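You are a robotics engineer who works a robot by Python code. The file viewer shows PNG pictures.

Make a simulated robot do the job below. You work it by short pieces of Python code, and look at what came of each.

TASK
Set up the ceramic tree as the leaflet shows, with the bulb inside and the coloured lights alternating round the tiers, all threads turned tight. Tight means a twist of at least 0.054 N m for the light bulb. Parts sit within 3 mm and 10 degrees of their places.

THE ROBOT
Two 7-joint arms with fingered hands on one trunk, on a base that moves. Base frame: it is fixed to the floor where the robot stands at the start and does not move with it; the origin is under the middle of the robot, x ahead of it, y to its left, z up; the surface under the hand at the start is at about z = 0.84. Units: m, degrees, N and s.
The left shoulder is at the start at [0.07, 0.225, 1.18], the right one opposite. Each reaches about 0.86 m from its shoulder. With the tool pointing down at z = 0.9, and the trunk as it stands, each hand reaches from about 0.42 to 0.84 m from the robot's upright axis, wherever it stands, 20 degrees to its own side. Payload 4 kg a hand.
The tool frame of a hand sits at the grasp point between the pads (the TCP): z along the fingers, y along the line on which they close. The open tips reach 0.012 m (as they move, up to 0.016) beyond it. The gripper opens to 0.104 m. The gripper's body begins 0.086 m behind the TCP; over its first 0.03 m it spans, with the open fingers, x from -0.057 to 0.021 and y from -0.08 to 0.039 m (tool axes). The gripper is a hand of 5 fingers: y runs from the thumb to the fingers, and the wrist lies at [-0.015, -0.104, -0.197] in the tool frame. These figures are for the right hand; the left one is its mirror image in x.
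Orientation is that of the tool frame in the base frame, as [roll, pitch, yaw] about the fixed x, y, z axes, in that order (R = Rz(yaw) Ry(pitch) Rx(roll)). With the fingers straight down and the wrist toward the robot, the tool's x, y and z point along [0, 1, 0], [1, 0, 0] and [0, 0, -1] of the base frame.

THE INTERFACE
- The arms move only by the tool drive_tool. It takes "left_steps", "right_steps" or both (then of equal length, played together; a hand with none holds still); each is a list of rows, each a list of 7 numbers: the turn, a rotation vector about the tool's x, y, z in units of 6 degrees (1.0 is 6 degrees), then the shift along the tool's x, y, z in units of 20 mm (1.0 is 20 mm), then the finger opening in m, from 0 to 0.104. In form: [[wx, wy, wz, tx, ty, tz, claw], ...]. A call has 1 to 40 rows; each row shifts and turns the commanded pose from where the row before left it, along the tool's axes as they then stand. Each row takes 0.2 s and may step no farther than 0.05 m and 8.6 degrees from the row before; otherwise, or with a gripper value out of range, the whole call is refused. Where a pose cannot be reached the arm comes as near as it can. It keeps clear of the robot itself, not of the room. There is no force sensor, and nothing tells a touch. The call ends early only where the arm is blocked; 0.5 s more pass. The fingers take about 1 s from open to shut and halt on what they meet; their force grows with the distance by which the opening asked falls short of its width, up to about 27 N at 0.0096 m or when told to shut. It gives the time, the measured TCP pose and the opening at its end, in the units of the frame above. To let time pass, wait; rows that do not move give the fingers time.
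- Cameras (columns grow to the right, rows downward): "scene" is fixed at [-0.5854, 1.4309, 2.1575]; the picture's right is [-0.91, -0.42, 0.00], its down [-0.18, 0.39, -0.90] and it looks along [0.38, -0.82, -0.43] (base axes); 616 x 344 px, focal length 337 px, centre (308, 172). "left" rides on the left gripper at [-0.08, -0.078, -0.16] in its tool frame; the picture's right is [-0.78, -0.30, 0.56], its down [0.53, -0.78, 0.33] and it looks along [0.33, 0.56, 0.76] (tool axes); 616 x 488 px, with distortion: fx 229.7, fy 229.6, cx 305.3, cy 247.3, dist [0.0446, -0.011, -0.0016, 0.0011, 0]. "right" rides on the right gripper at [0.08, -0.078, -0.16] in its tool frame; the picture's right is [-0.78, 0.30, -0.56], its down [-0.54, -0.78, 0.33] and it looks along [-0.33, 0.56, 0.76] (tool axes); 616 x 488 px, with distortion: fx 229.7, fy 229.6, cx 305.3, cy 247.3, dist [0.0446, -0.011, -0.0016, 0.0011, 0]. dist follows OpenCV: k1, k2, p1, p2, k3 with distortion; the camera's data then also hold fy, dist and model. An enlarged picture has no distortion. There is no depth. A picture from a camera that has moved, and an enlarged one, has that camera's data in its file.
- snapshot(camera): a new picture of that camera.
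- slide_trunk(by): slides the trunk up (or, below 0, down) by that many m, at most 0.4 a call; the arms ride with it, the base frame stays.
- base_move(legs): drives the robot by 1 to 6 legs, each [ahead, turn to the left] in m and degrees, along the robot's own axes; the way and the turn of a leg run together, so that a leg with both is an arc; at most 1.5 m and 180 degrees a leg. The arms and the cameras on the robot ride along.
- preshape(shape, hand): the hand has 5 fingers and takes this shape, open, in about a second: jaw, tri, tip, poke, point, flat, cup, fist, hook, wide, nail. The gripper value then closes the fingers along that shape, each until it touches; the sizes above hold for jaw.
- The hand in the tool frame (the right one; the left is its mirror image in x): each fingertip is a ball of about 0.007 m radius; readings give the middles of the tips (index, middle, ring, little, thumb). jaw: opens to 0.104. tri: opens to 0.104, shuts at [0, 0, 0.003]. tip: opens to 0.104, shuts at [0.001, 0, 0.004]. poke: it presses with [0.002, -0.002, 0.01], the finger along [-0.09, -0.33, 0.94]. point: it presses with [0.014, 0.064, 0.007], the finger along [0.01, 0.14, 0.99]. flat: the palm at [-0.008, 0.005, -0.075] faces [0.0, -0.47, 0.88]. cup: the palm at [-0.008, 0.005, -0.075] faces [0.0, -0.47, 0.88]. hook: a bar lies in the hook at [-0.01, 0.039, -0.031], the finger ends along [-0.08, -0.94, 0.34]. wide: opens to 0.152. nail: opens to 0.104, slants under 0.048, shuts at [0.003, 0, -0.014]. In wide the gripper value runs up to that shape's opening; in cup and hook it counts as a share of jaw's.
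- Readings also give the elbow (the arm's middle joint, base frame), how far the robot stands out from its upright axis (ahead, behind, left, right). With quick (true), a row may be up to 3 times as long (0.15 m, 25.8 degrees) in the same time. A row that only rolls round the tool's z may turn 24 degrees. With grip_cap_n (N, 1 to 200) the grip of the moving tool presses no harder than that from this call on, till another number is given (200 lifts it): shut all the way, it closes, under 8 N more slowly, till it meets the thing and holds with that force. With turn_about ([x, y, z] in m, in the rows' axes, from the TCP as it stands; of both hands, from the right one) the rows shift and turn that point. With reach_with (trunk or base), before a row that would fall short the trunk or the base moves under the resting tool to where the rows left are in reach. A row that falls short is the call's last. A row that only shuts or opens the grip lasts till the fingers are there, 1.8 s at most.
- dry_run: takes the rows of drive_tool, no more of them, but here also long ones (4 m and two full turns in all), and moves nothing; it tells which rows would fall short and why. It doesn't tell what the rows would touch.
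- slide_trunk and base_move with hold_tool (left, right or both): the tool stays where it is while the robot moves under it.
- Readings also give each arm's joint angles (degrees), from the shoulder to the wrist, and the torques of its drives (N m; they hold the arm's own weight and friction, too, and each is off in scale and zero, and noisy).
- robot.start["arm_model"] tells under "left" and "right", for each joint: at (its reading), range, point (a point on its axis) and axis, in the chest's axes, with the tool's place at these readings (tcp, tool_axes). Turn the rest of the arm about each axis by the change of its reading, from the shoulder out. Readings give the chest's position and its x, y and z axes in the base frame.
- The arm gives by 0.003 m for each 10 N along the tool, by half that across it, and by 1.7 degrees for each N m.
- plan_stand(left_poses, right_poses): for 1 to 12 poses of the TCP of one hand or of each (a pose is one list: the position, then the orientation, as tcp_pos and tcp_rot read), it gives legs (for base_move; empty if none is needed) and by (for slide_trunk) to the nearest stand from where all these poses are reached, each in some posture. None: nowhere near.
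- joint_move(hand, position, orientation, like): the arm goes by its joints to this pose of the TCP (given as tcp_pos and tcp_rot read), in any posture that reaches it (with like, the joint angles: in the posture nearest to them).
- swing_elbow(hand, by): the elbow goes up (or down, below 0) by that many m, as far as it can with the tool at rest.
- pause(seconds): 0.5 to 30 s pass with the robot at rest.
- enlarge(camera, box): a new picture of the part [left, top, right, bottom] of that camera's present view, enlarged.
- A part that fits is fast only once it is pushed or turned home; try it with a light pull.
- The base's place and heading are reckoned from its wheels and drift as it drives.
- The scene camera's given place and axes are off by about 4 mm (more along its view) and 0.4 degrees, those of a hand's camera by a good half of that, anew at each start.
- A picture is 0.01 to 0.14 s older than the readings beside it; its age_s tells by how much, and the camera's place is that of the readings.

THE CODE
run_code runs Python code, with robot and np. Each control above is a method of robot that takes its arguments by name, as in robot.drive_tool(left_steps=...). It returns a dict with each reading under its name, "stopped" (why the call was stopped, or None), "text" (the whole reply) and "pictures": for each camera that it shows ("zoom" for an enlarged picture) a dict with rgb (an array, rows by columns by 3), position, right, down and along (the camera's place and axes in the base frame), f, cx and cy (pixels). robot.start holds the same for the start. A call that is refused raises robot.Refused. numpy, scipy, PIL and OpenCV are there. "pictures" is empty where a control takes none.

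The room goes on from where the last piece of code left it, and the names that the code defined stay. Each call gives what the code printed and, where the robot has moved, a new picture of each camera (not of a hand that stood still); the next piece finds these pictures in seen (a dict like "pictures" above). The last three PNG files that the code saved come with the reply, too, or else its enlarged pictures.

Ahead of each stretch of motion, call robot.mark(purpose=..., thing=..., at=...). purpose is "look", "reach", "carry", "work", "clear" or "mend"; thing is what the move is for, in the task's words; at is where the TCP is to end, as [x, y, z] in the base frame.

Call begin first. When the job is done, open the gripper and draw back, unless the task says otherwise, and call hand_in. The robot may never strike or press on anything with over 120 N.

Request:
begin()

```text
The code runs in /workdir/runs/start0.
time: 0.0
left_tcp_pos: [0.5245, 0.3142, 1.1515]
left_tcp_rot: [-180.0, 0.0, 89.9]
left_opening: 0.1039
left_shape: jaw
left_fingertips: [[-0.0057, 0.0577, 0.0039], [0.0115, 0.0594, 0.005], [0.0282, 0.0601, -0.0008], [0.0429, 0.0573, -0.0191], [0.0002, -0.06, 0.002]]
left_joint angles: [66.2, 48.3, -21.7, 109.6, 58.8, -113.2, 31.7]
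left_joint torques: [11.17, 3.31, 5.36, -0.68, -0.56, 0.67, 0.17]
left_elbow: [0.2849, 0.4671, 1.1067]
right_tcp_pos: [0.4953, -0.1166, 1.1627]
right_tcp_rot: [-179.9, 0.0, 90.0]
right_opening: 0.1036
right_shape: jaw
right_fingertips: [[0.0056, 0.0578, 0.0033], [-0.0106, 0.06, 0.0037], [-0.0277, 0.0588, 0.0], [-0.0429, 0.0576, -0.0186], [0.0008, -0.0592, 0.0018]]
right_joint angles: [94.8, 35.4, -60.5, 114.6, -110.5, 108.5, -110.9]
right_joint torques: [17.73, -2.07, 5.25, -0.92, -0.67, -0.26, -0.29]
right_elbow: [0.346, -0.3995, 1.2143]
trunk travel left (down, up): [-0.675, 0.265]
robot x, y, heading: [0.0014, 0.0005, -0.1]
stands out: [0.6, 0.27, 0.547, 0.477]
chest position: [0.0012, 0.0001, 1.1797]
chest axes: [[1.0, 0.0, -0.0002], [0.0, 1.0, -0.0001], [0.0002, 0.0001, 1.0]]
at 0 s; pictures: scene, right, left
```

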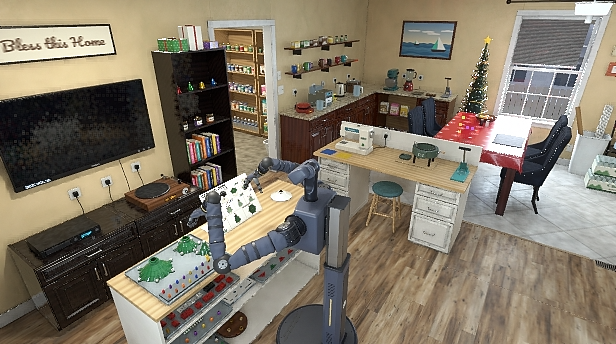

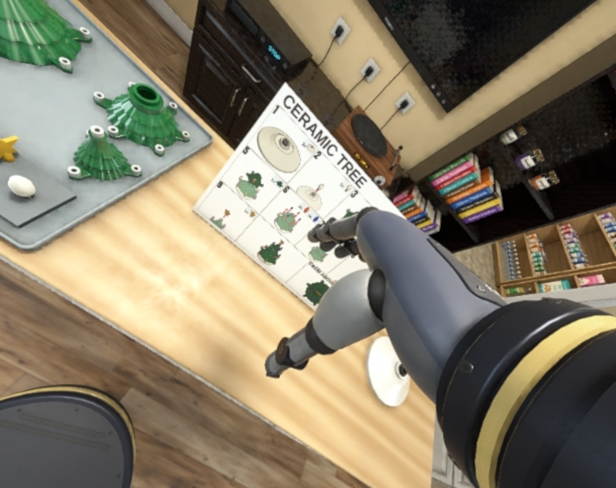

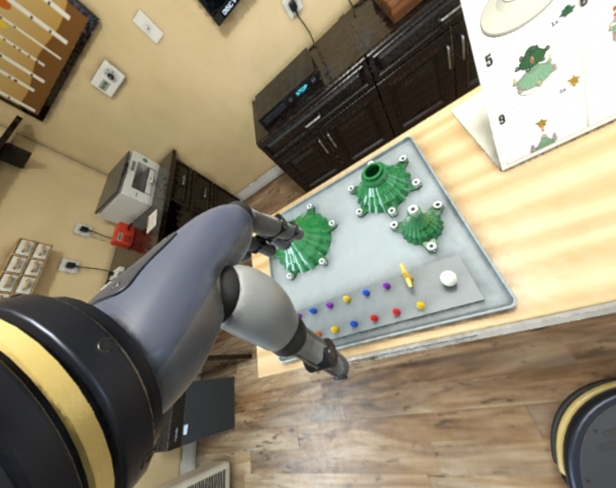

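```python
from PIL import Image
import json
print({k:(v if k not in('pictures','text') else None) for k,v in robot.start.items()})
for k,p in robot.start['pictures'].items():
    print(k,{a:b for a,b in p.items() if a!='rgb'})
r=robot.enlarge(camera='right',box=[190,75,420,305])
print(r['text'])
print({a:b for a,b in r['pictures']['zoom'].items() if a!='rgb'})
r=robot.enlarge(camera='scene',box=[190,165,300,240])
r=robot.enlarge(camera='scene',box=[115,225,225,310])
```

```text
{'stopped': None, 'text': None, 'time': 0.0, 'left_tcp_pos': [0.5245, 0.3142, 1.1515], 'left_tcp_rot': [-180.0, 0.0, 89.9], 'left_opening': 0.1039, 'left_shape': 'jaw', 'left_fingertips': [[-0.0057, 0.0577, 0.0039], [0.0115, 0.0594, 0.005], [0.0282, 0.0601, -0.0008], [0.0429, 0.0573, -0.0191], [0.0002, -0.06, 0.002]], 'left_joint angles': [66.2, 48.3, -21.7, 109.6, 58.8, -113.2, 31.7], 'left_joint torques': [11.17, 3.31, 5.36, -0.68, -0.56, 0.67, 0.17], 'left_elbow': [0.2849, 0.4671, 1.1067], 'right_tcp_pos': [0.4953, -0.1166, 1.1627], 'right_tcp_rot': [-179.9, 0.0, 90.0], 'right_opening': 0.1036, 'right_shape': 'jaw', 'right_fingertips': [[0.0056, 0.0578, 0.0033], [-0.0106, 0.06, 0.0037], [-0.0277, 0.0588, 0.0], [-0.0429, 0.0576, -0.0186], [0.0008, -0.0592, 0.0018]], 'right_joint angles': [94.8, 35.4, -60.5, 114.6, -110.5, 108.5, -110.9], 'right_joint torques': [17.73, -2.07, 5.25, -0.92, -0.67, -0.26, -0.29], 'right_elbow': [0.346, -0.3995, 1.2143], 'trunk travel left (down, up)': [-0.675, 0.265], 'robot x, y, heading': [0.0014, 0.0005, -0.1], 'stands out': [0.6, 0.27, 0.547, 0.477], 'chest position': [0.0012, 0.0001, 1.1797], 'chest axes': [[1.0, 0.0, -0.0002], [0.0, 1.0, -0.0001], [0.0002, 0.0001, 1.0]], 'pictures': None, 'arm_model': {'left': {'at': [66.16, 48.26, -21.73, 109.64, 58.76, -113.23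, 31.7], 'range': [[-66.0, 170.0], [-23.0, 147.0], [-147.0, 147.0], [2.0, 144.0], [-164.0, 164.0], [-115.0, 115.0], [-172.0, 172.0]], 'point': [[0.0698, 0.1549, 0.0001], [0.0698, 0.2249, 0.0001], [0.1301, 0.2988, -0.0265], [0.2833, 0.4662, -0.0739], [0.3374, 0.4307, 0.0039], [0.4189, 0.3289, 0.1695], [0.452, 0.3289, 0.1256]], 'axis': [[0.0, -1.0, -0.0001], [0.4041, -0.0001, 0.9147], [-0.609, -0.7462, 0.269], [0.4844, -0.6184, -0.6188], [-0.3869, 0.483, -0.7855], [-0.4197, -0.8507, -0.3164], [-0.602, 0.0, 0.7985]], 'slides': [False, False, False, False, False, False, False], 'tcp': [0.5234, 0.3139, -0.0277], 'tool_axes': [[0.0001, 1.0, 0.0], [1.0, -0.0001, 0.0002], [0.0002, 0.0, -1.0]]}, 'right': {'at': [94.8, 35.38, -60.46, 114.64, -110.54, 108.45, -110.92], 'range': [[-66.0, 170.0], [-23.0, 147.0], [-147.0, 147.0], [2.0, 144.0], [-164.0, 164.0], [-115.0, 115.0], [-172.0, 172.0]], 'point': [[0.0698, -0.1551, 0.0001], [0.0698, -0.2251, 0.0001], [0.1502, -0.2824, 0.0068], [0.3471, -0.402, 0.0333], [0.3736, -0.3187, 0.0843], [0.3905, -0.1319, 0.1805], [0.4236, -0.1319, 0.1366]], 'axis': [[0.0, -1.0, -0.0001], [0.0839, 0.0001, -0.9965], [0.8125, -0.579, 0.0684], [-0.3575, -0.4021, 0.843], [0.0799, 0.8861, 0.4565], [-0.7459, 0.3569, -0.5623], [0.6019, 0.0, -0.7985]], 'slides': [False, False, False, False, False, False, False], 'tcp': [0.4949, -0.1169, -0.0167], 'tool_axes': [[-0.0002, 1.0, -0.0001], [1.0, 0.0002, 0.0002], [0.0002, -0.0001, -1.0]]}}}
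scene {'position': array([-0.5854,  1.4309,  2.1575]), 'right': array([-0.9066, -0.422 ,  0.    ]), 'down': array([-0.1796,  0.3858, -0.9049]), 'along': array([ 0.3819, -0.8204, -0.4256]), 'f': 337.4, 'cx': 308.0, 'cy': 172.0, 'age_s': 0.082}
right {'position': array([ 0.417 , -0.0371,  1.3235]), 'right': array([ 0.2964, -0.7758,  0.557 ]), 'down': array([-0.7765, -0.5353, -0.3323]), 'along': array([ 0.556 , -0.334 , -0.7612]), 'f': 229.7, 'cx': 305.3, 'cy': 247.3, 'fy': 229.6, 'dist': array([ 0.0446, -0.011 , -0.0016,  0.0011,  0.    ]), 'model': 'radial', 'age_s': 0.092}
left {'position': array([0.4469, 0.2349, 1.3115]), 'right': array([-0.2954, -0.7766, -0.5564]), 'down': array([-0.776 ,  0.5348, -0.3345]), 'along': array([ 0.5573,  0.3331, -0.7606]), 'f': 229.7, 'cx': 305.3, 'cy': 247.3, 'fy': 229.6, 'dist': array([ 0.0446, -0.011 , -0.0016,  0.0011,  0.    ]), 'model': 'radial', 'age_s': 0.099}
2.16 times; it has an f, cx and cy of its own
{'position': array([ 0.417 , -0.0371,  1.3235]), 'right': array([ 0.2964, -0.7758,  0.557 ]), 'down': array([-0.7765, -0.5353, -0.3323]), 'along': array([ 0.556 , -0.334 , -0.7612]), 'f': 495.8, 'cx': 308.9, 'cy': 363.2, 'age_s': 0.092}
at 0 s; pictures: 002_zoom.png, 003_zoom.png, 004_zoom.png
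```

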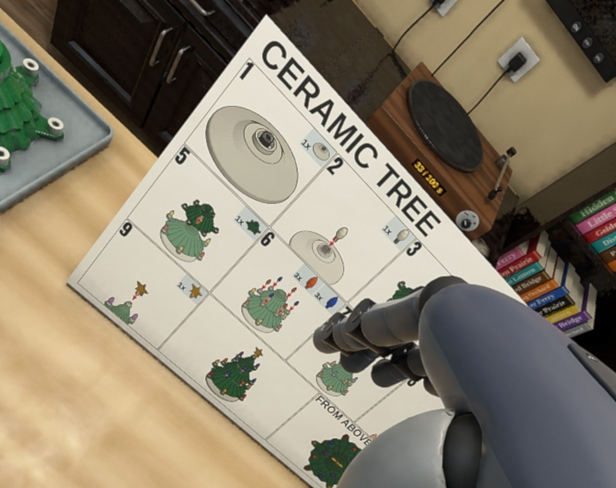

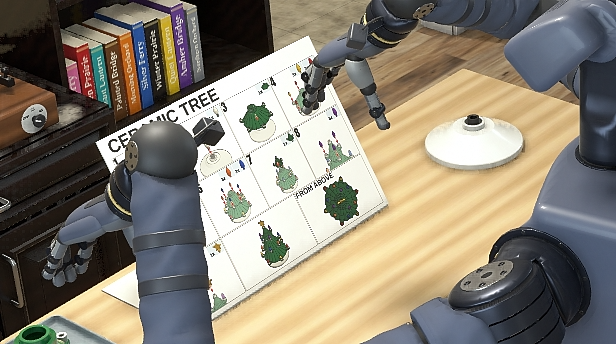

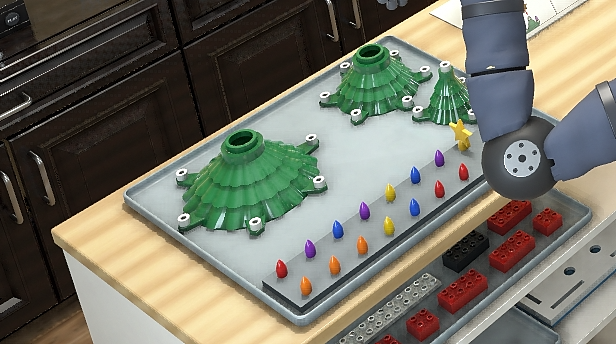

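```python
import cv2
def zoom(cam,box,name=None):
    r=robot.enlarge(camera=cam,box=box)
    p=r['pictures']['zoom']
    if name: Image.fromarray(p['rgb']).save(name)
    return p
z1=zoom('right',[250,110,350,190])
z2=zoom('right',[200,150,300,230])
z3=zoom('right',[255,170,355,250])
```

```text
at 0 s; pictures: 005_zoom.png, 006_zoom.png, 007_zoom.png
```

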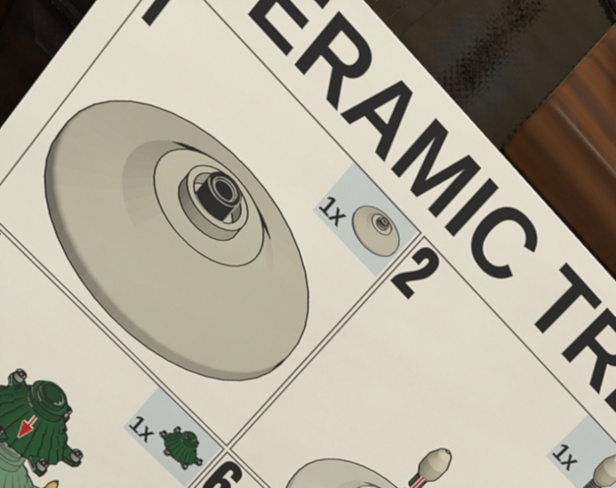

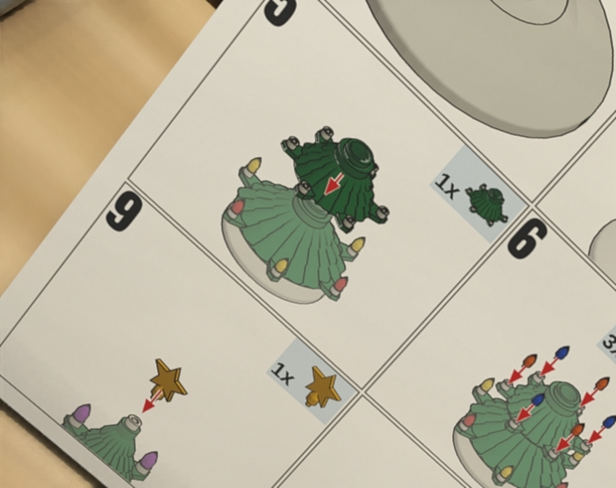

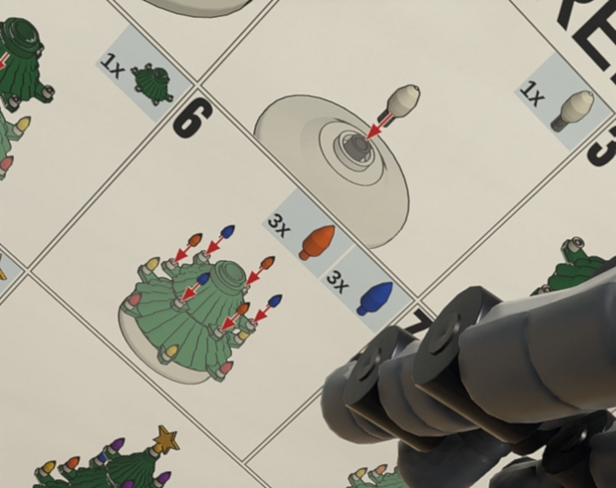

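```python
z4=zoom('scene',[215,172,270,203])
z5=zoom('scene',[215,192,270,223])
z6=zoom('right',[245,225,345,305])
```

```text
at 0 s; pictures: 008_zoom.png, 009_zoom.png, 010_zoom.png
```

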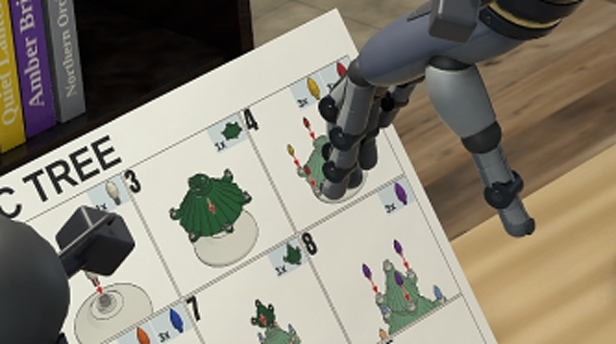

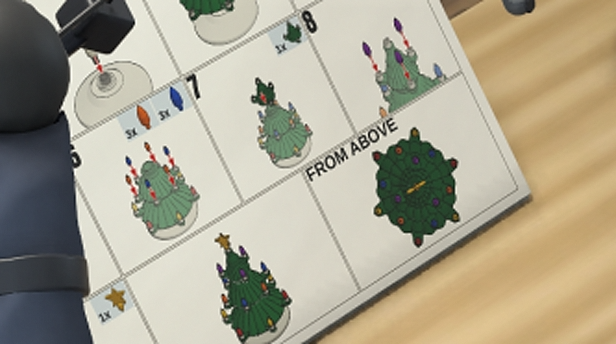

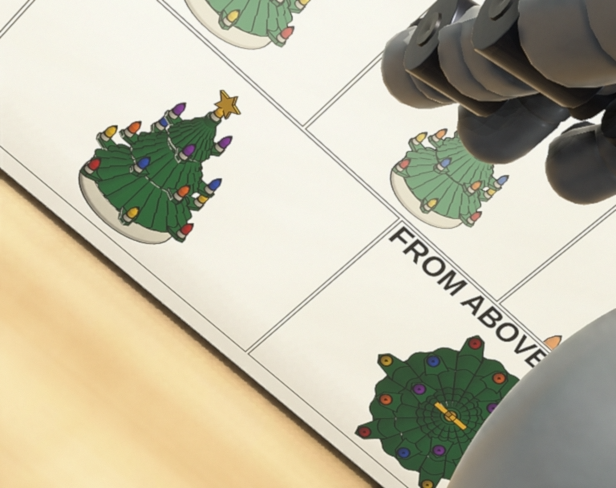

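```python
z7=zoom('scene',[243,197,263,217])
z8=zoom('left',[340,130,460,270])
z9=zoom('left',[285,250,485,350])
```

```text
at 0 s; pictures: 011_zoom.png, 012_zoom.png, 013_zoom.png
```

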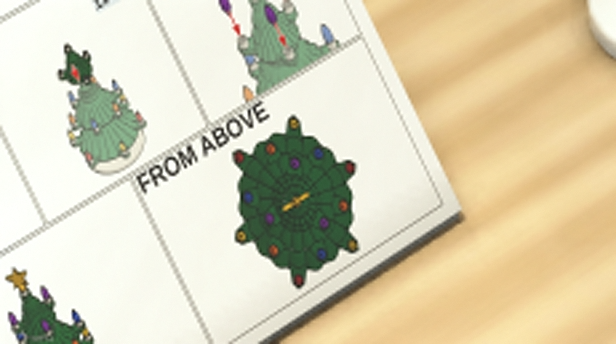

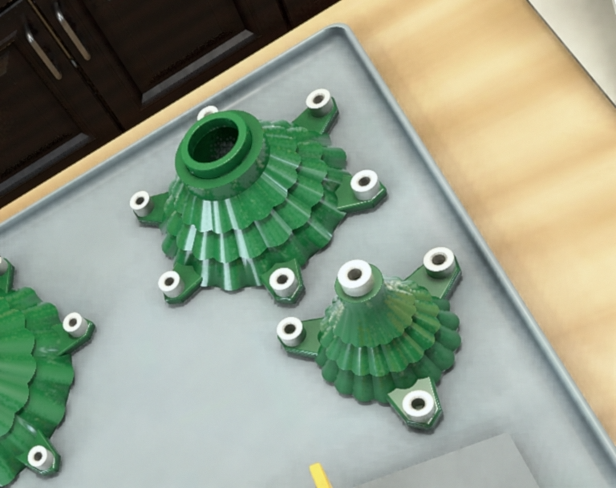

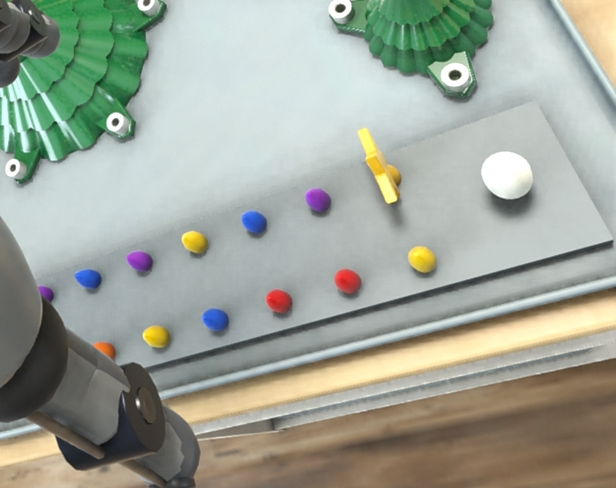

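```python
z10=zoom('right',[345,325,435,415])
z11=zoom('left',[260,195,350,285])
z12=zoom('right',[0,125,100,225])
```

```text
at 0 s; pictures: 014_zoom.png, 015_zoom.png, 016_zoom.png
```

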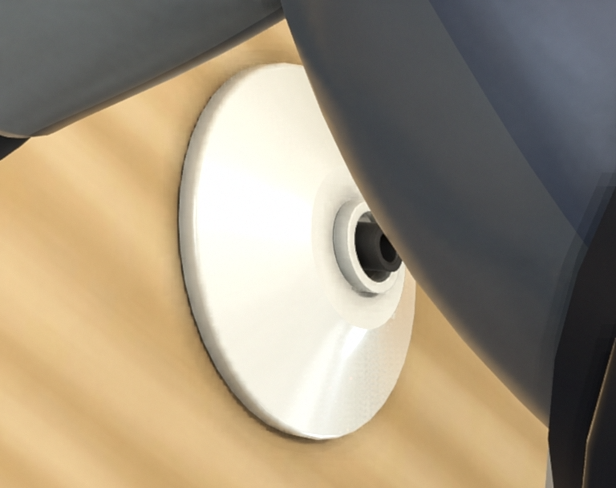

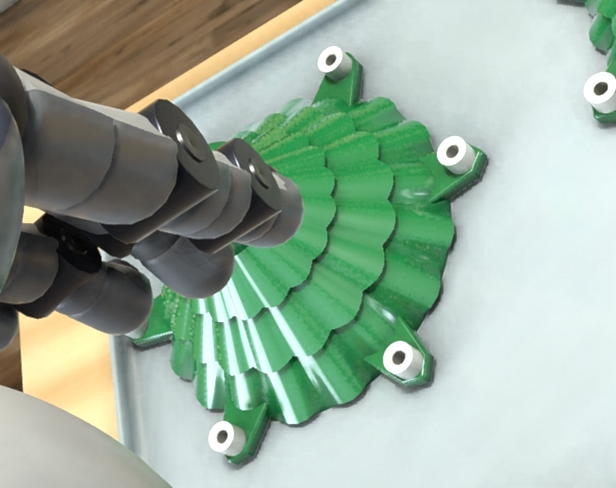

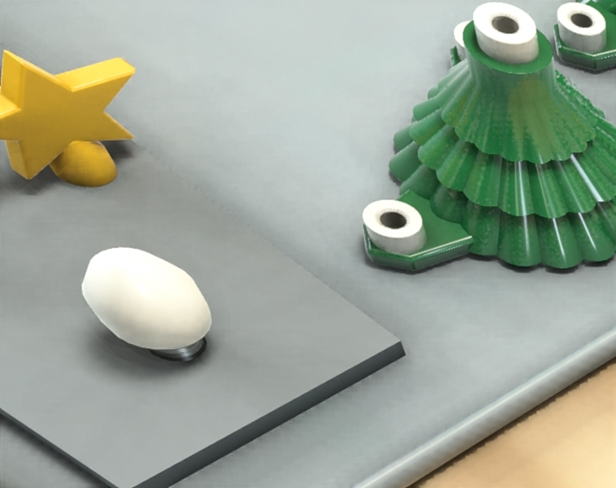

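```python
from scipy.spatial.transform import Rotation as Rot
from scipy.optimize import least_squares
np.set_printoptions(precision=4,suppress=True,linewidth=160)
def ray(p,u,v):
    if 'dist' in p:
        K=np.array([[p['f'],0,p['cx']],[0,p.get('fy',p['f']),p['cy']],[0,0,1]])
        x,y=cv2.undistortPoints(np.array([[[u,v]]],float),K,np.array(p['dist']))[0,0]
    else:
        x=(u-p['cx'])/p['f'];y=(v-p['cy'])/p['f']
    d=np.array(p['along'])+x*np.array(p['right'])+y*np.array(p['down'])
    return np.array(p['position']),d/np.linalg.norm(d)
def proj(p,X):
    X=np.atleast_2d(X)-p['position']
    z=X@p['along'];x=X@p['right']/z;y=X@p['down']/z
    if 'dist' in p:
        k1,k2,p1,p2,k3=p['dist'];r2=x*x+y*y
        f=1+k1*r2+k2*r2*r2+k3*r2**3
        x,y=x*f+2*p1*x*y+p2*(r2+2*x*x),y*f+p1*(r2+2*y*y)+2*p2*x*y
    return np.squeeze(np.c_[p['f']*x+p['cx'],p.get('fy',p['f'])*y+p['cy']])
def onz(p,u,v,z):
    o,d=ray(p,u,v);return o+d*(z-o[2])/d[2]
def tri(obs):
    A=np.zeros((3,3));b=np.zeros(3);rs=[]
    for p,u,v in obs:
        o,d=ray(p,u,v);M=np.eye(3)-np.outer(d,d);A+=M;b+=M@o;rs.append((o,M))
    X=np.linalg.solve(A,b)
    return X,[round(float(np.linalg.norm(M@(X-o))),4) for o,M in rs]
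z13=zoom('right',[55,70,195,190])
z14=zoom('scene',[130,245,186,276+10])
z15=zoom('scene',[255,180,311,211])
for z in (z8,z9,z10,z12,z13,z14,z15): print(z['rgb'].shape,z['f'],z['cx'],z['cy'])
```

```text
(488, 616, 3) 809.6 -19.8 407.6
(488, 616, 3) 723.1 63.8 78.7
(488, 616, 3) 1270.1 -151.7 -423.8
(488, 616, 3) 1152.8 1517.4 592.3
(488, 616, 3) 956.6 1035.3 716.5
(344, 616, 3) 2830.8 1566.5 -612.5
(344, 616, 3) 3711.3 583.0 -86.5
at 0 s; pictures: 017_zoom.png, 018_zoom.png, 019_zoom.png
```

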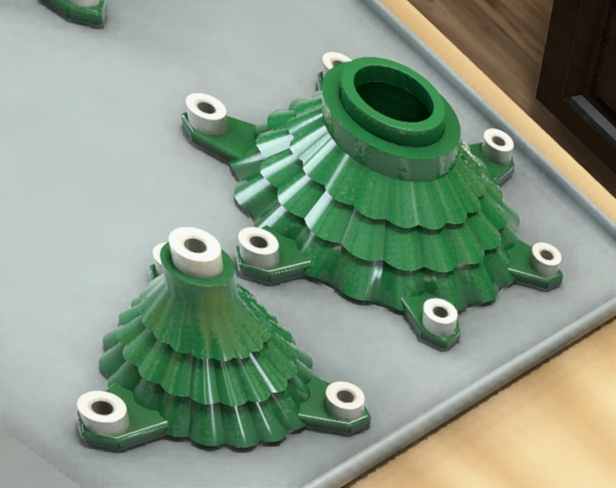

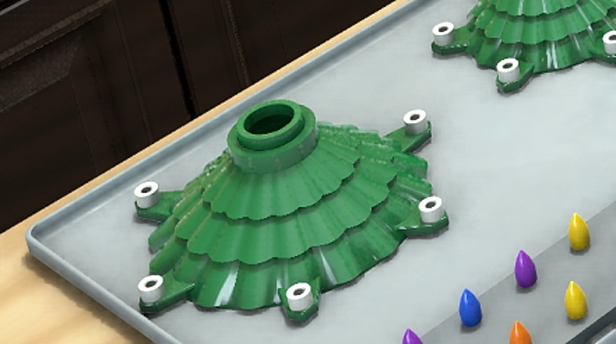

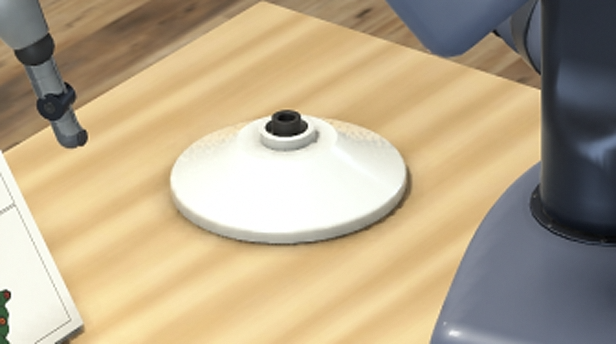

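```python
print('top apex',tri([(z8,355,273),(z13,195,245),(z12,506,24)]))
T=[tri([(z8,418,404),(z13,102,408)]),tri([(z8,439,260),(z13,344,396)])]
print(T, onz(z8,289,329,T[0][0][2]))
print('mid top',tri([(z8,214,140),(z13,393,97)]))
M=[tri([(z8,*a),(z13,*b)]) for a,b in [((282,279),(257,243)),((364,182),(440,313)),((318,99),(546,255)),((207,112),(498,140)),((139,201),(335,61)),((169,281),(205,107))]]
for m in M: print(m)
Mc=np.mean([m[0] for m in M],0);print(Mc,[ (round(np.linalg.norm(m[0]-Mc),4),round(np.degrees(np.arctan2(*(m[0]-Mc)[[1,0]])),1)) for m in M])
print('base',tri([(z15,286,116),(z10,389,248)]))
print('bulb',tri([(z9,507,175),(z12,147,298)]))
print('star',tri([(z9,378,165),(z12,55,115)]))
B=[tri([(z11,*a),(z14,*b)]) for a,b in [((333,60),(414,117)),((454,152),(431,206)),((401,358),(300,292)),((221,437),(151,285))]]
for b in B: print(b)
B=[tri([(z11,*a),(z14,*b)]) for a,b in [((454,152),(414,117)),((401,358),(431,206)),((221,437),(300,292))]]
for b in B: print(b)
```

```text
top apex (array([0.6679, 0.1884, 0.9226]), [0.0009, 0.0006, 0.0003])
[(array([0.6199, 0.1964, 0.854 ]), [0.0001, 0.0001]), (array([0.6848, 0.1432, 0.8562]), [0.0004, 0.0004])] [0.6999 0.2276 0.854 ]
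mid top (array([0.803 , 0.2016, 0.9128]), [0.0016, 0.0016])
(array([0.7307, 0.2143, 0.8544]), [0.0011, 0.0011])
(array([0.757 , 0.1447, 0.8543]), [0.0008, 0.0008])
(array([0.8297, 0.1326, 0.856 ]), [0.0011, 0.0011])
(array([0.8767, 0.1896, 0.858 ]), [0.0021, 0.0021])
(array([0.8493, 0.2605, 0.8577]), [0.0008, 0.0008])
(array([0.7784, 0.2722, 0.8544]), [0.0009, 0.0009])
[0.8036 0.2023 0.8558] [(np.float64(0.0739), np.float64(170.6)), (np.float64(0.0742), np.float64(-129.0)), (np.float64(0.0744), np.float64(-69.5)), (np.float64(0.0742), np.float64(-9.9)), (np.float64(0.074), np.float64(51.9)), (np.float64(0.0743), np.float64(109.8))]
base (array([ 0.5723, -0.5691,  0.9234]), [0.006, 0.006])
bulb (array([0.552 , 0.2074, 0.8721]), [0.0005, 0.0005])
star (array([0.5886, 0.2601, 0.8701]), [0.0007, 0.0007])
(array([0.8142, 0.3586, 0.8901]), [0.0301, 0.0301])
(array([0.8212, 0.3518, 0.7908]), [0.0196, 0.0196])
(array([0.7943, 0.4496, 0.774 ]), [0.0249, 0.0249])
(array([0.7898, 0.54  , 0.8444]), [0.0418, 0.0418])
(array([0.8033, 0.3451, 0.8533]), [0.0046, 0.0046])
(array([0.7238, 0.4087, 0.8546]), [0.0044, 0.0044])
(array([0.7377, 0.5073, 0.8579]), [0.0033, 0.0033])
at 0 s; pictures: none, as the robot has not moved
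```

```python
zR=zoom('right',[190,75,420,305])
zS=zoom('scene',[190,165,300,240])
zL=zoom('left',[440,0,616,180])
```

```text
at 0 s; pictures: 020_zoom.png, 021_zoom.png, 022_zoom.png
```

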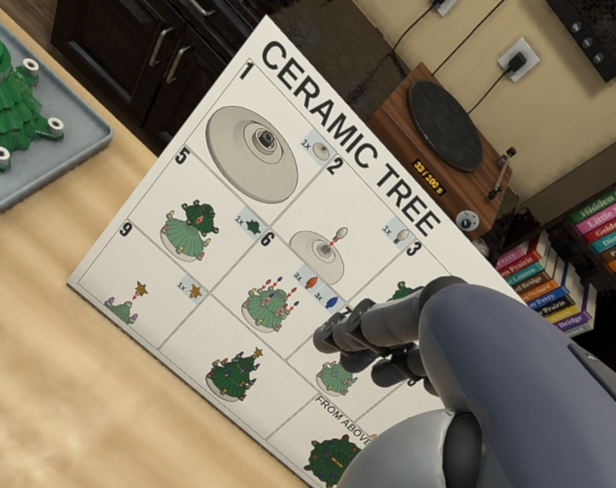

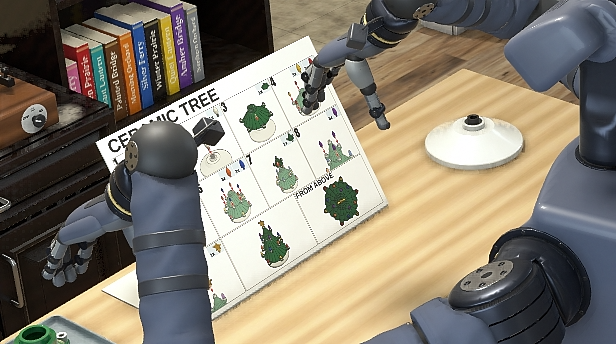

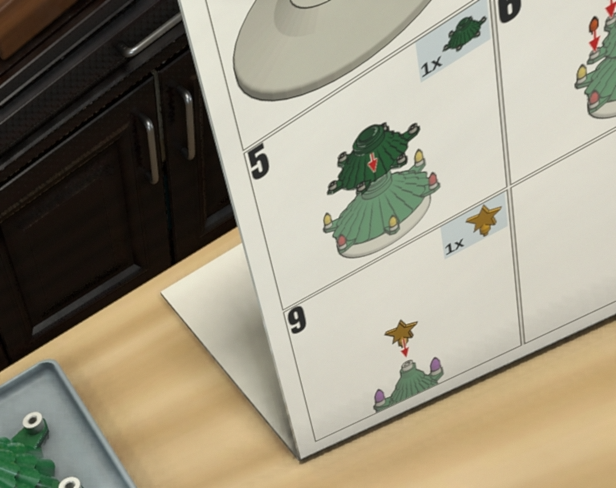

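```python
BL=tri([(zR,67,285),(zL,300,460)]);print('BL',BL)
TL=tri([(zR,267,15),(zS,96,143)]);print('TL',TL)
a=tri([(zR,140,289),(zL,401,332)]);print('star9',a)
b=tri([(zR,178,146),(zL,245,150)]);print(b)
c=tri([(zR,208,290),(zL,509,187)]);print(c)
S0=robot.start['pictures']['scene'];R0=robot.start['pictures']['right'];L0=robot.start['pictures']['left']
print('BR',onz(zS,388,206,0.84),'back',onz(zL,161,293,0.84),onz(zS,100,290,0.84))
print('table front R',onz(R0,0,258,0.84),onz(R0,200,385,0.84),onz(R0,365,487,0.84),'right end',onz(R0,432,470,0.84),onz(R0,435,420,0.84))
print('table front L',onz(L0,260,377,0.84),onz(L0,600,308,0.84),'back',onz(L0,430,122,0.84),onz(zS,463,68,0.84))
print('tray',onz(L0,517,303,0.845),onz(L0,410,138,0.845))
# scene-vs-hand discrepancy
for X in [(0.8036,0.2023,0.9128),(0.552,0.2074,0.8721)]: print(proj(S0,X))
```

```text
BL (array([0.6867, 0.0277, 0.8311]), [0.0014, 0.0014])
TL (array([0.8529, 0.0062, 1.0917]), [0.0009, 0.0009])
star9 (array([ 0.6976, -0.0321,  0.8827]), [0.001, 0.001])
(array([0.7678, 0.0077, 1.0014]), [0.0037, 0.0037])
(array([ 0.7102, -0.0837,  0.9272]), [0.0002, 0.0002])
BR [ 0.6243 -0.3682  0.84  ] back [0.8733 0.0001 0.84  ] [0.8846 0.0124 0.84  ]
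table front R [0.4625 0.1684 0.84  ] [ 0.4028 -0.1572  0.84  ] [ 0.3383 -0.5772  0.84  ] right end [ 0.4074 -0.8142  0.84  ] [ 0.5204 -0.8331  0.84  ]
table front L [0.5489 0.6753 0.84  ] [0.4459 0.086  0.84  ] back [0.8842 0.0401 0.84  ] [ 0.7606 -0.8552  0.84  ]
tray [0.4853 0.1533 0.845 ] [0.8774 0.0909 0.845 ]
[187.1453 237.7248]
[220.4973 254.7448]
at 0 s; pictures: none, as the robot has not moved
```

```python
u=np.array([-0.166,-0.986,0]);v=TL[0]-BL[0];v-=u*(v@u);v/=np.linalg.norm(v)
def rect(p,o,u,v,w,h,res):
    us=np.arange(0,w,res);vs=np.arange(0,h,res)[::-1]
    U,V=np.meshgrid(us,vs);X=o+U[...,None]*u+V[...,None]*v
    uv=proj(p,X.reshape(-1,3)).reshape(len(vs),len(us),2).astype(np.float32)
    return cv2.remap(p['rgb'],uv[...,0],uv[...,1],cv2.INTER_CUBIC)
zA=zoom('right',[290,262,350,322]);zB=zoom('scene',[237,195,267,215])
o=BL[0]+u*0.24
A=rect(zA,o,u,v,0.16,0.13,0.0003);B_=rect(zB,o,u,v,0.16,0.13,0.0003)
Image.fromarray(np.hstack([A,B_])).save('above.png')
zC=zoom('right',[245,228,300,278])
Image.fromarray(rect(zC,BL[0]+u*0.12,u,v,0.12,0.11,0.0002)).save('side.png')
```

```text
at 0 s; pictures: above.png, side.png
```

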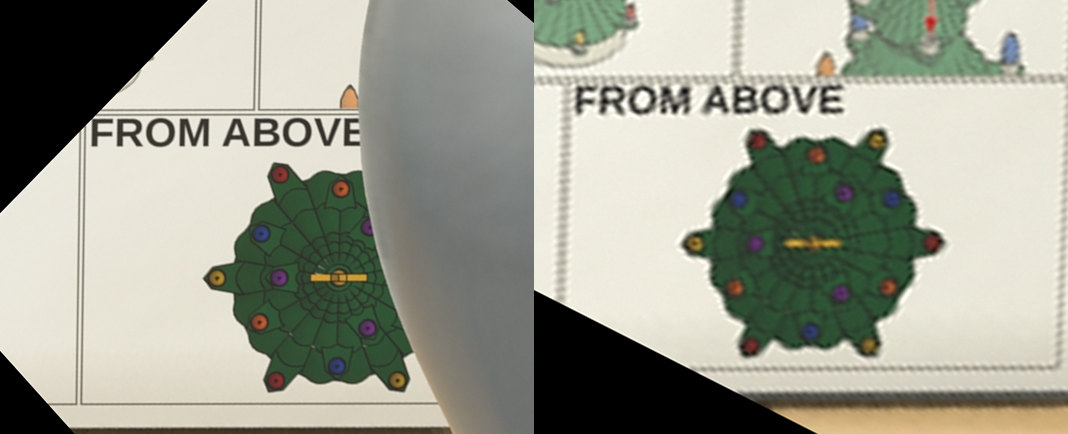

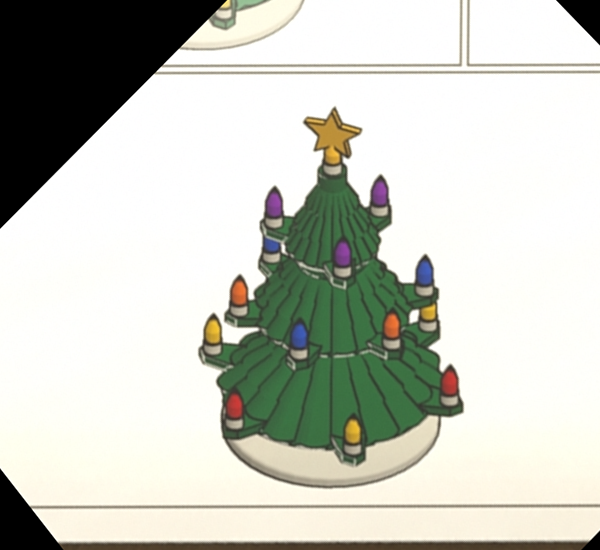

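```python
AM=robot.start['arm_model']
def fk(hand,q,full=False):
    m=AM[hand];R=np.eye(3);t=np.zeros(3);pts=[];axs=[]
    for i in range(7):
        a=np.array(m['axis'][i]);a=a/np.linalg.norm(a);p=np.array(m['point'][i])
        pts.append(R@p+t);axs.append(R@a)
        Ri=Rot.from_rotvec(a*np.radians(q[i]-m['at'][i])).as_matrix()
        t=R@(p-Ri@p)+t;R=R@Ri
    P=R@np.array(m['tcp'])+t;Rt=R@np.array(m['tool_axes']).T
    return (P,Rt,np.array(pts),np.array(axs)) if full else (P,Rt)
def Rdown(psi,tilt=0,side=0):
    # psi: heading of tool y; tilt>0: fingers point outward (toward +y)
    return (Rot.from_euler('xyz',[180,0,90+psi],degrees=True)*Rot.from_euler('x',-tilt,degrees=True)*Rot.from_euler('y',side,degrees=True)).as_matrix()
print(Rdown(0),Rdown(0,20)[:,2])
def ik(hand,P,R,q0,it=60):
    q=np.array(q0,float);rg=np.array(AM[hand]['range']);mid=rg.mean(1);hw=(rg[:,1]-rg[:,0])/2
    for k in range(it):
        p,r,pts,ax=fk(hand,q,True)
        e=np.r_[P-p,0.2*Rot.from_matrix(R@r.T).as_rotvec()]
        J=np.vstack([np.cross(ax,p-pts).T,0.2*ax.T])
        Jp=J.T@np.linalg.inv(J@J.T+1e-4*np.eye(6))
        s=(q-mid)/hw
        dq=Jp@e+(np.eye(7)-np.linalg.pinv(J)@J)@(-0.3*s**5)*(k<it-8)
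        dq*=min(1,0.3/np.abs(dq).max()) if np.abs(dq).max()>0 else 1
        q=np.clip(q+np.degrees(dq),rg[:,0],rg[:,1])
    p,r=fk(hand,q)
    return q,np.linalg.norm(P-p)+0.2*np.linalg.norm(Rot.from_matrix(R@r.T).as_rotvec())
TH=-9.5
dv=np.array([np.cos(np.radians(TH)),np.sin(np.radians(TH)),0]);lv=np.array([-dv[1],dv[0],0])
def W(d,l,z): return d*dv+l*lv+np.array([0,0,z])
def DL(X): return np.array([X@dv,X@lv,X[2]])
# lights from left zoom
for nm,(u_,v_) in dict(y=(422,259),r1=(347,281),r2=(279,301),b=(215,320),y2=(156,336),o=(103,350),p=(317,200),b2=(254,222),y3=(194,241),p2=(139,261),b3=(88,279),p3=(42,294)).items():
    print(nm,DL(onz(z9,u_,v_,0.86)))
print(DL(np.array([.566,-.572,0])),DL(BL[0]),DL(TL[0]))
for u_,v_ in [(0,398),(50,387),(100,395),(130,430),(132,480)]: print(onz(R0,u_,v_,0.2))
for u_,v_ in [(615,380),(570,398),(552,440),(560,485)]: print(onz(L0,u_,v_,0.2))
```

```text
[[ 0.  1.  0.]
 [ 1. -0. -0.]
 [ 0.  0. -1.]] [ 0.342  -0.     -0.9397]
y [0.4831 0.3524 0.86  ]
r1 [0.4828 0.3952 0.86  ]
r2 [0.4826 0.4374 0.86  ]
b [0.4822 0.4806 0.86  ]
y2 [0.4828 0.5233 0.86  ]
o [0.4836 0.5647 0.86  ]
p [0.5334 0.3957 0.86  ]
b2 [0.5331 0.4378 0.86  ]
y3 [0.534  0.4808 0.86  ]
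p2 [0.5333 0.5237 0.86  ]
b3 [0.5329 0.5664 0.86  ]
p3 [0.5334 0.6074 0.86  ]
[ 0.6526 -0.4707  0.    ] [0.6727 0.1406 0.8311] [0.8402 0.1469 1.0917]
[0.2065 0.1759 0.2   ]
[0.2588 0.0952 0.2   ]
[ 0.2731 -0.034   0.2   ]
[ 0.2102 -0.1731  0.2   ]
[ 0.1005 -0.2575  0.2   ]
[ 0.2772 -0.0119  0.2   ]
[0.2658 0.1049 0.2   ]
[0.1887 0.2119 0.2   ]
[0.0985 0.2627 0.2   ]
at 0 s; pictures: none, as the robot has not moved
```

```python
def chestT(d0,l0,h,zc):
    R=Rot.from_euler('z',h+TH,degrees=True).as_matrix();return R,W(d0,l0,zc)
def yawrange(hand,st,X,tilt=0,step=15):
    R,t=chestT(*st);P=R.T@(X-t)
    sh=np.array(AM[hand]['point'][1]);az=np.degrees(np.arctan2(*(P-sh)[[1,0]]))
    rg=np.array(AM[hand]['range']);ok=[]
    q00=np.array(AM[hand]['at'],float)
    # walk to the azimuth
    P0=np.array(AM[hand]['tcp'])
    for s in np.linspace(0,1,5)[1:]:
        a=az*s;r=np.linalg.norm((P-sh)[:2])*s+0.46*(1-s)
        q00,e=ik(hand,sh+np.array([r*np.cos(np.radians(a)),r*np.sin(np.radians(a)),(P-sh)[2]*s]),Rdown(a,tilt*s),q00,25)
    res=[]
    for sg in (-1,1):
        q=q00.copy();last=None
        for k in range(0,13):
            q,e=ik(hand,P,Rdown(az+sg*k*step,tilt),q,25)
            if e>0.002 or q[3]<15: break
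            last=sg*k*step
        res.append(last)
    return round(az+st[2]),res,np.round(q00)
tc=(0.652,-0.47)
pts=dict(l_near=W(.483,.352,.86),l_far=W(.533,.65,.86),big=W(.733,.573,.91),mid=W(.76,.33,.905),tree=W(*tc,.93),sfar=W(tc[0]+.05,tc[1]-.087,.89),star=W(*tc,1.1))
import time
for st in [(0.11,-0.11,-45,1.12),(0.11,-0.15,-45,1.12),(0.11,-0.08,-60,1.12)]:
    t0=time.time();print(st)
    for k,X in pts.items(): print('  ',k,yawrange('left',st,X))
    print(time.time()-t0)
```

```text
(0.11, -0.11, -45, 1.12)
   l_near (65, [None, None], array([  34.,  147., -119.,  133.,   19.,  -32.,  148.]))
   l_far (72, [-45, 60], array([  83.,  143., -111.,   56.,   85.,  -41.,   39.]))
   big (54, [-30, 45], array([ 83., 123., -97.,  47.,  84., -50.,  29.]))
   mid (37, [-135, 135], array([ 62., 131., -89.,  99.,  69., -47.,  67.]))
   tree (-55, [-105, 120], array([ 85.,  36., -82.,  92.,  59., -70.,  50.]))
   sfar (-55, [-45, 60], array([ 80.,  20., -76.,  61.,  57., -62.,  33.]))
   star (-55, [-90, 90], array([107.,  33., -84.,  84.,  78., -79.,  43.]))
2.9848427772521973
(0.11, -0.15, -45, 1.12)
   l_near (67, [None, None], array([  36.,  147., -121.,  126.,   24.,  -27.,  143.]))
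   l_far (73, [-15, 30], array([  96.,  136., -100.,   35.,   79.,  -48.,   23.]))
   big (56, [0, 15], array([ 93., 113., -93.,  22.,  82., -53.,  12.]))
   mid (40, [-105, 120], array([ 63., 131., -91.,  92.,  72., -45.,  63.]))
   tree (-52, [-135, 120], array([ 85.,  43., -82., 101.,  58., -72.,  54.]))
   sfar (-53, [-60, 90], array([ 79.,  27., -78.,  72.,  56., -64.,  40.]))
   star (-52, [-105, 90], array([109.,  39., -85.,  92.,  78., -80.,  47.]))
2.916276454925537
(0.11, -0.08, -60, 1.12)
   l_near (69, [None, None], array([  32.,  147., -139.,  130.,    2.,  -27.,  172.]))
   l_far (74, [None, None], array([  79.,  147., -126.,   49.,  105.,  -34.,   32.]))
   big (57, [-30, 45], array([ 90., 138., -94.,  41.,  79., -53.,  25.]))
   mid (40, [-15, 135], array([  59.,  146., -101.,   98.,   73.,  -38.,   72.]))
   tree (-55, [-135, 120], array([ 83.,  55., -80., 101.,  58., -72.,  54.]))
   sfar (-56, [-75, 90], array([ 78.,  40., -76.,  73.,  57., -64.,  40.]))
   star (-55, [-105, 90], array([109.,  51., -85.,  93.,  76., -83.,  46.]))
2.0558218955993652
at 0 s; pictures: none, as the robot has not moved
```

```python
from scipy.spatial.transform import Slerp
last=dict(robot.start)
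def pose(hand,r=None):
    r=r or last
    return np.array(r[hand+'_tcp_pos'],float),Rot.from_euler('xyz',r[hand+'_tcp_rot'],degrees=True).as_matrix()
def rows_from(P0,R0,poses):
    rows=[];P,R=P0,R0
    for Pn,Rn,c in poses:
        rows.append([*(np.degrees(Rot.from_matrix(R.T@Rn).as_rotvec())/6),*(R.T@(Pn-P)/0.02),float(c)]);P,R=Pn,Rn
    return [[float(x) for x in r] for r in rows]
def emul(st,P,R):
    Rs,t=chestT(*st);c=np.array(last['chest position']);Rc=np.array(last['chest axes']).T
    return Rc@Rs.T@(P-t)+c,Rc@Rs.T@R
def RT(psi,tilt=0,side=0): return Rdown(psi+TH,tilt,side)   # psi in table frame
def dry(st,wps,hand='left'):
    P0,R0=pose(hand)
    ps=[(*emul(st,P,R),0.03) for P,R in wps]
    r=robot.dry_run(**{hand+'_steps':rows_from(P0,R0,ps)})
    return r
st=(0.11,-0.11,-45,1.12)
r=dry(st,[(W(.68,-.15,1.0),RT(-20)),(W(.66,.15,1.0),RT(25)),(W(.52,.4,.95),RT(50)),(W(.483,.352,.86),RT(50)),(W(.533,.65,.86),RT(70)),(W(.733,.573,.92),RT(55))])
print({k:v for k,v in r.items() if k!='pictures'})
```

```text
{'stopped': None, 'text': 'left hand would fall short: row 3, 4, 5, 6 (row 3: joint 2, 6 at its end (1 is at the shoulder); short by 0.168 m and 14.0 degrees; another posture of the arm reaches the last pose; with reach_with the robot looks for a place from which the rows are in reach)\nleft fingertips at the last pose, as now bent (base frame): [[-0.047, 0.98, 0.977], [-0.064, 0.978, 0.976], [-0.081, 0.976, 0.98], [-0.095, 0.971, 0.999], [-0.033, 0.864, 0.978]]', 'left hand would fall short': 'row 3, 4, 5, 6 (row 3: joint 2, 6 at its end (1 is at the shoulder); short by 0.168 m and 14.0 degrees; another posture of the arm reaches the last pose; with reach_with the robot looks for a place from which the rows are in reach)', 'left fingertips at the last pose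, as now bent (base frame)': [[-0.047, 0.98, 0.977], [-0.064, 0.978, 0.976], [-0.081, 0.976, 0.98], [-0.095, 0.971, 0.999], [-0.033, 0.864, 0.978]]}
at 0 s; pictures: scene
```

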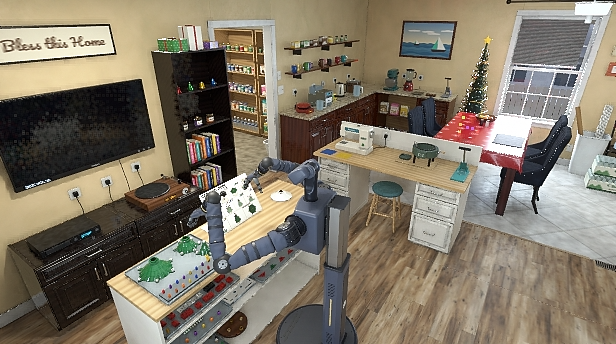

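```python
import re
def ok(st,wps,hand='left'):
    try: r=dry(st,wps,hand)
    except robot.Refused as e: return 'REF '+str(e)[:80]
    k=[k for k in r if 'fall short' in k]
    return True if not k else r[k[0]]
def shoulder(st):
    R,t=chestT(*st);return R@np.array(AM['left']['point'][1])+t
def azr(st,X):
    s=DL(X-shoulder(st));return np.degrees(np.arctan2(s[1],s[0])),np.hypot(s[0],s[1])
def arc(st,A,pa,B,pb,n=3):
    a0,r0=azr(st,A);a1,r1=azr(st,B);s=DL(shoulder(st));out=[]
    for f in np.linspace(0,1,n+1)[1:]:
        a=np.radians(a0+(a1-a0)*f);r=r0+(r1-r0)*f
        out.append((W(s[0]+r*np.cos(a),s[1]+r*np.sin(a),A[2]+(B[2]-A[2])*f),RT(pa+(pb-pa)*f)))
    return out
def scan(st,X,offs=range(-90,91,30)):
    az,r=azr(st,X);s=DL(shoulder(st))
    h=np.radians(st[2]);A=W(s[0]+.5*np.cos(h),s[1]+.5*np.sin(h),.98)
    res=''
    for o in offs:
        wp=[(A,RT(st[2]))]+arc(st,A,st[2],X+[0,0,.05],az+o)+[(X,RT(az+o))]
        res+='#' if ok(st,wp) is True else '.'
    return f'{az:5.0f} {r:.2f} {res}'
t0=time.time()
print(dry(st,[(W(.68,-.15,1.0),RT(-20))])['text'][:200])
for st in [(0.11,-0.11,-30,1.18),(0.11,-0.11,-40,1.18),(0.11,-0.11,-20,1.18)]:
    print(st)
    for k,X in pts.items(): print('  ',k.ljust(7),scan(st,X))
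    print(time.time()-t0)
```

```text
every row is in reach
left fingertips at the last pose, as now bent (base frame): [[0.487, 0.394, 1.057], [0.48, 0.409, 1.056], [0.474, 0.425, 1.06], [0.465, 0.438, 1.079], [0.378, 0.349, 1.058]]
(0.11, -0.11, -30, 1.18)
   l_near     56 0.36 #######
   l_far      67 0.65 .#####.
   big        49 0.69 ..####.
   mid        30 0.55 #######
   tree      -55 0.64 .####..
   sfar      -55 0.74 ...#...
   star      -55 0.64 .#####.
25.82475209236145
(0.11, -0.11, -40, 1.18)
   l_near     62 0.38 .#.####
   l_far      70 0.67 ..####.
   big        53 0.70 ..####.
   mid        35 0.55 #######
   tree      -55 0.60 #######
   sfar      -56 0.70 ..###..
   star      -55 0.60 #######
49.67791795730591
(0.11, -0.11, -20, 1.18)
   l_near     50 0.36 #######
   l_far      64 0.64 .######
   big        46 0.69 ..####.
   mid        26 0.57 #######
   tree      -54 0.68 ..#....
   sfar      -55 0.78 .......
   star      -54 0.68 ..##...
76.65911793708801
at 0 s; pictures: scene
```

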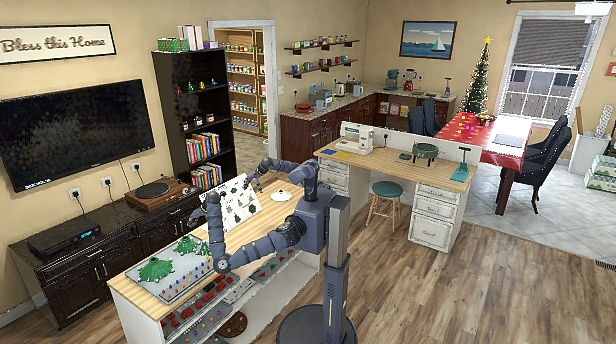

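```python
from scipy import ndimage as ndi
CAL={'left':np.zeros(6),'right':np.zeros(6),'scene':np.zeros(6)}
def corr(p,cam=None,c=None):
    c=CAL[cam or p['cam']] if c is None else c
    R=np.array([p['right'],p['down'],p['along']]).T
    U,_,Vt=np.linalg.svd(R);R=U@Vt
    q=dict(p);q['position']=np.array(p['position'])+R@c[:3]
    R=R@Rot.from_rotvec(c[3:]).as_matrix()
    q['right'],q['down'],q['along']=R.T
    return q
def snap(cam):
    p=robot.snapshot(camera=cam)['pictures'][cam];p['cam']=cam;return p
def zat(cam,X,mag=6,view=None):
    view=view or snap(cam)
    u,v=proj(corr(view),X);H,Wd=view['rgb'].shape[:2]
    w,h=Wd/mag/2,H/mag/2
    if not(0<u<Wd and 0<v<H): return None
    u=np.clip(u,w,Wd-w);v=np.clip(v,h,H-h)
    p=robot.enlarge(camera=cam,box=[int(round(u-w)),int(round(v-h)),int(round(u+w)),int(round(v+h))])['pictures']['zoom'];p['cam']=cam
    return p
def hole(p,X,win=0.014):
    # centre of the dark hole in a white ring near the projection of X
    q=corr(p);u,v=proj(q,X);s=p['f']/((X-q['position'])@q['along']);r=int(win*s)+3
    H,Wd=p['rgb'].shape[:2];x0,y0=max(int(u)-r,0),max(int(v)-r,0)
    im=p['rgb'][y0:min(int(v)+r,H),x0:min(int(u)+r,Wd)].astype(float)
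    if im.size==0 or min(im.shape[:2])<6: return None
    k=4;g=cv2.resize(im.min(2),None,fx=k,fy=k,interpolation=cv2.INTER_CUBIC)
    g=cv2.GaussianBlur(g,(0,0),1.5)
    wv=np.percentile(g,98.5);m=g>0.80*wv
    holes=ndi.binary_fill_holes(m)&~m
    lab,n=ndi.label(holes);best=None
    for i in range(1,n+1):
        mm=lab==i;a=mm.sum()/k/k/s/s
        if not 4e-6<a<7e-5 or g[mm].min()>0.55*wv: continue
        cy,cx=ndi.center_of_mass(mm);cx=(cx+.5)/k-.5+x0;cy=(cy+.5)/k-.5+y0
        dd=np.hypot(cx-u,cy-v)
        if best is None or dd<best[0]: best=(dd,cx,cy,a)
    return None if best is None else best[1:]
PT={f'm{i}':M[i][0] for i in range(6)}
PT.update(t0=T[0][0],t1=T[1][0],t2=np.array([.6999,.2276,.854]),ta=np.array([.6679,.1884,.9226]))
bc=None
for i,(u_,v_) in enumerate([(333,60),(454,152),(401,358),(221,437)]): PT[f'b{i}']=onz(z11,u_,v_,0.855)
print({k:v for k,v in PT.items() if k[0]=='b'})
OBS=[]
def observe(cam,names,tag,show=True):
    view=snap(cam);tiles=[];crops=[]
    for n in names:
        X=PT[n];p=None
        for t in tiles:
            u,v=proj(corr(t),X)
            if 50<u<566 and 50<v<t['rgb'].shape[0]-50: p=t;break
        if p is None:
            p=zat(cam,X,6,view)
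            if p is None: continue
            tiles.append(p)
        h=hole(p,X)
        if h is None: continue
        OBS.append(dict(n=n,p={k:v for k,v in p.items() if k!='rgb'},uv=np.array(h[:2]),tag=tag))
        c=cv2.getRectSubPix(p['rgb'],(70,70),(float(h[0]),float(h[1])));c=cv2.resize(c,(140,140),interpolation=cv2.INTER_CUBIC)
        cv2.drawMarker(c,(70,70),(255,0,0),0,10);cv2.putText(c,n+' %.1f'%(2000*np.sqrt(h[2]/np.pi)),(2,14),0,.5,(255,0,255));crops.append(c)
    return crops
def sheet(crops,name,nc=8):
    if not crops: return
    while len(crops)%nc and len(crops)>nc: crops.append(np.zeros_like(crops[0]))
    Image.fromarray(np.vstack([np.hstack(crops[i:i+nc]) for i in range(0,len(crops),nc)])).save(name)
cr=observe('left',list(PT),'L0')+observe('right',list(PT),'R0')
sheet(cr,'obs.png')
```

```text
{'b0': array([0.8902, 0.3781, 0.855 ]), 'b1': array([0.7963, 0.3431, 0.855 ]), 'b2': array([0.7186, 0.4063, 0.855 ]), 'b3': array([0.7358, 0.5071, 0.855 ])}
at 0 s; pictures: obs.png
```

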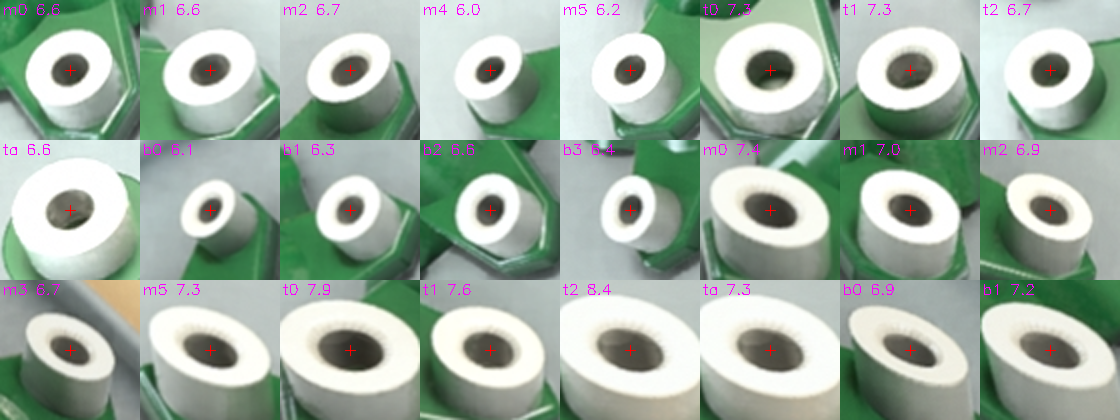

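```python
OBS=[o for o in OBS if not(o['tag']=='R0' and o['n']=='t2')]
Xb=np.array([.552,.2074,.8721])
bL=zat('left',Xb);bR=zat('right',Xb+[.01,.02,0])
lS=zoom('scene',[160,270,215,301]);lS['cam']='scene'
Image.fromarray(np.hstack([bL['rgb'],bR['rgb']])).save('bulb.png')
Image.fromarray(cv2.resize(lS['rgb'],None,fx=2,fy=2,interpolation=cv2.INTER_CUBIC)).save('lS.png')
print(bL['f'],bR['f'])
```

```text
1378.4 1418.2
at 0 s; pictures: bulb.png, lS.png
```

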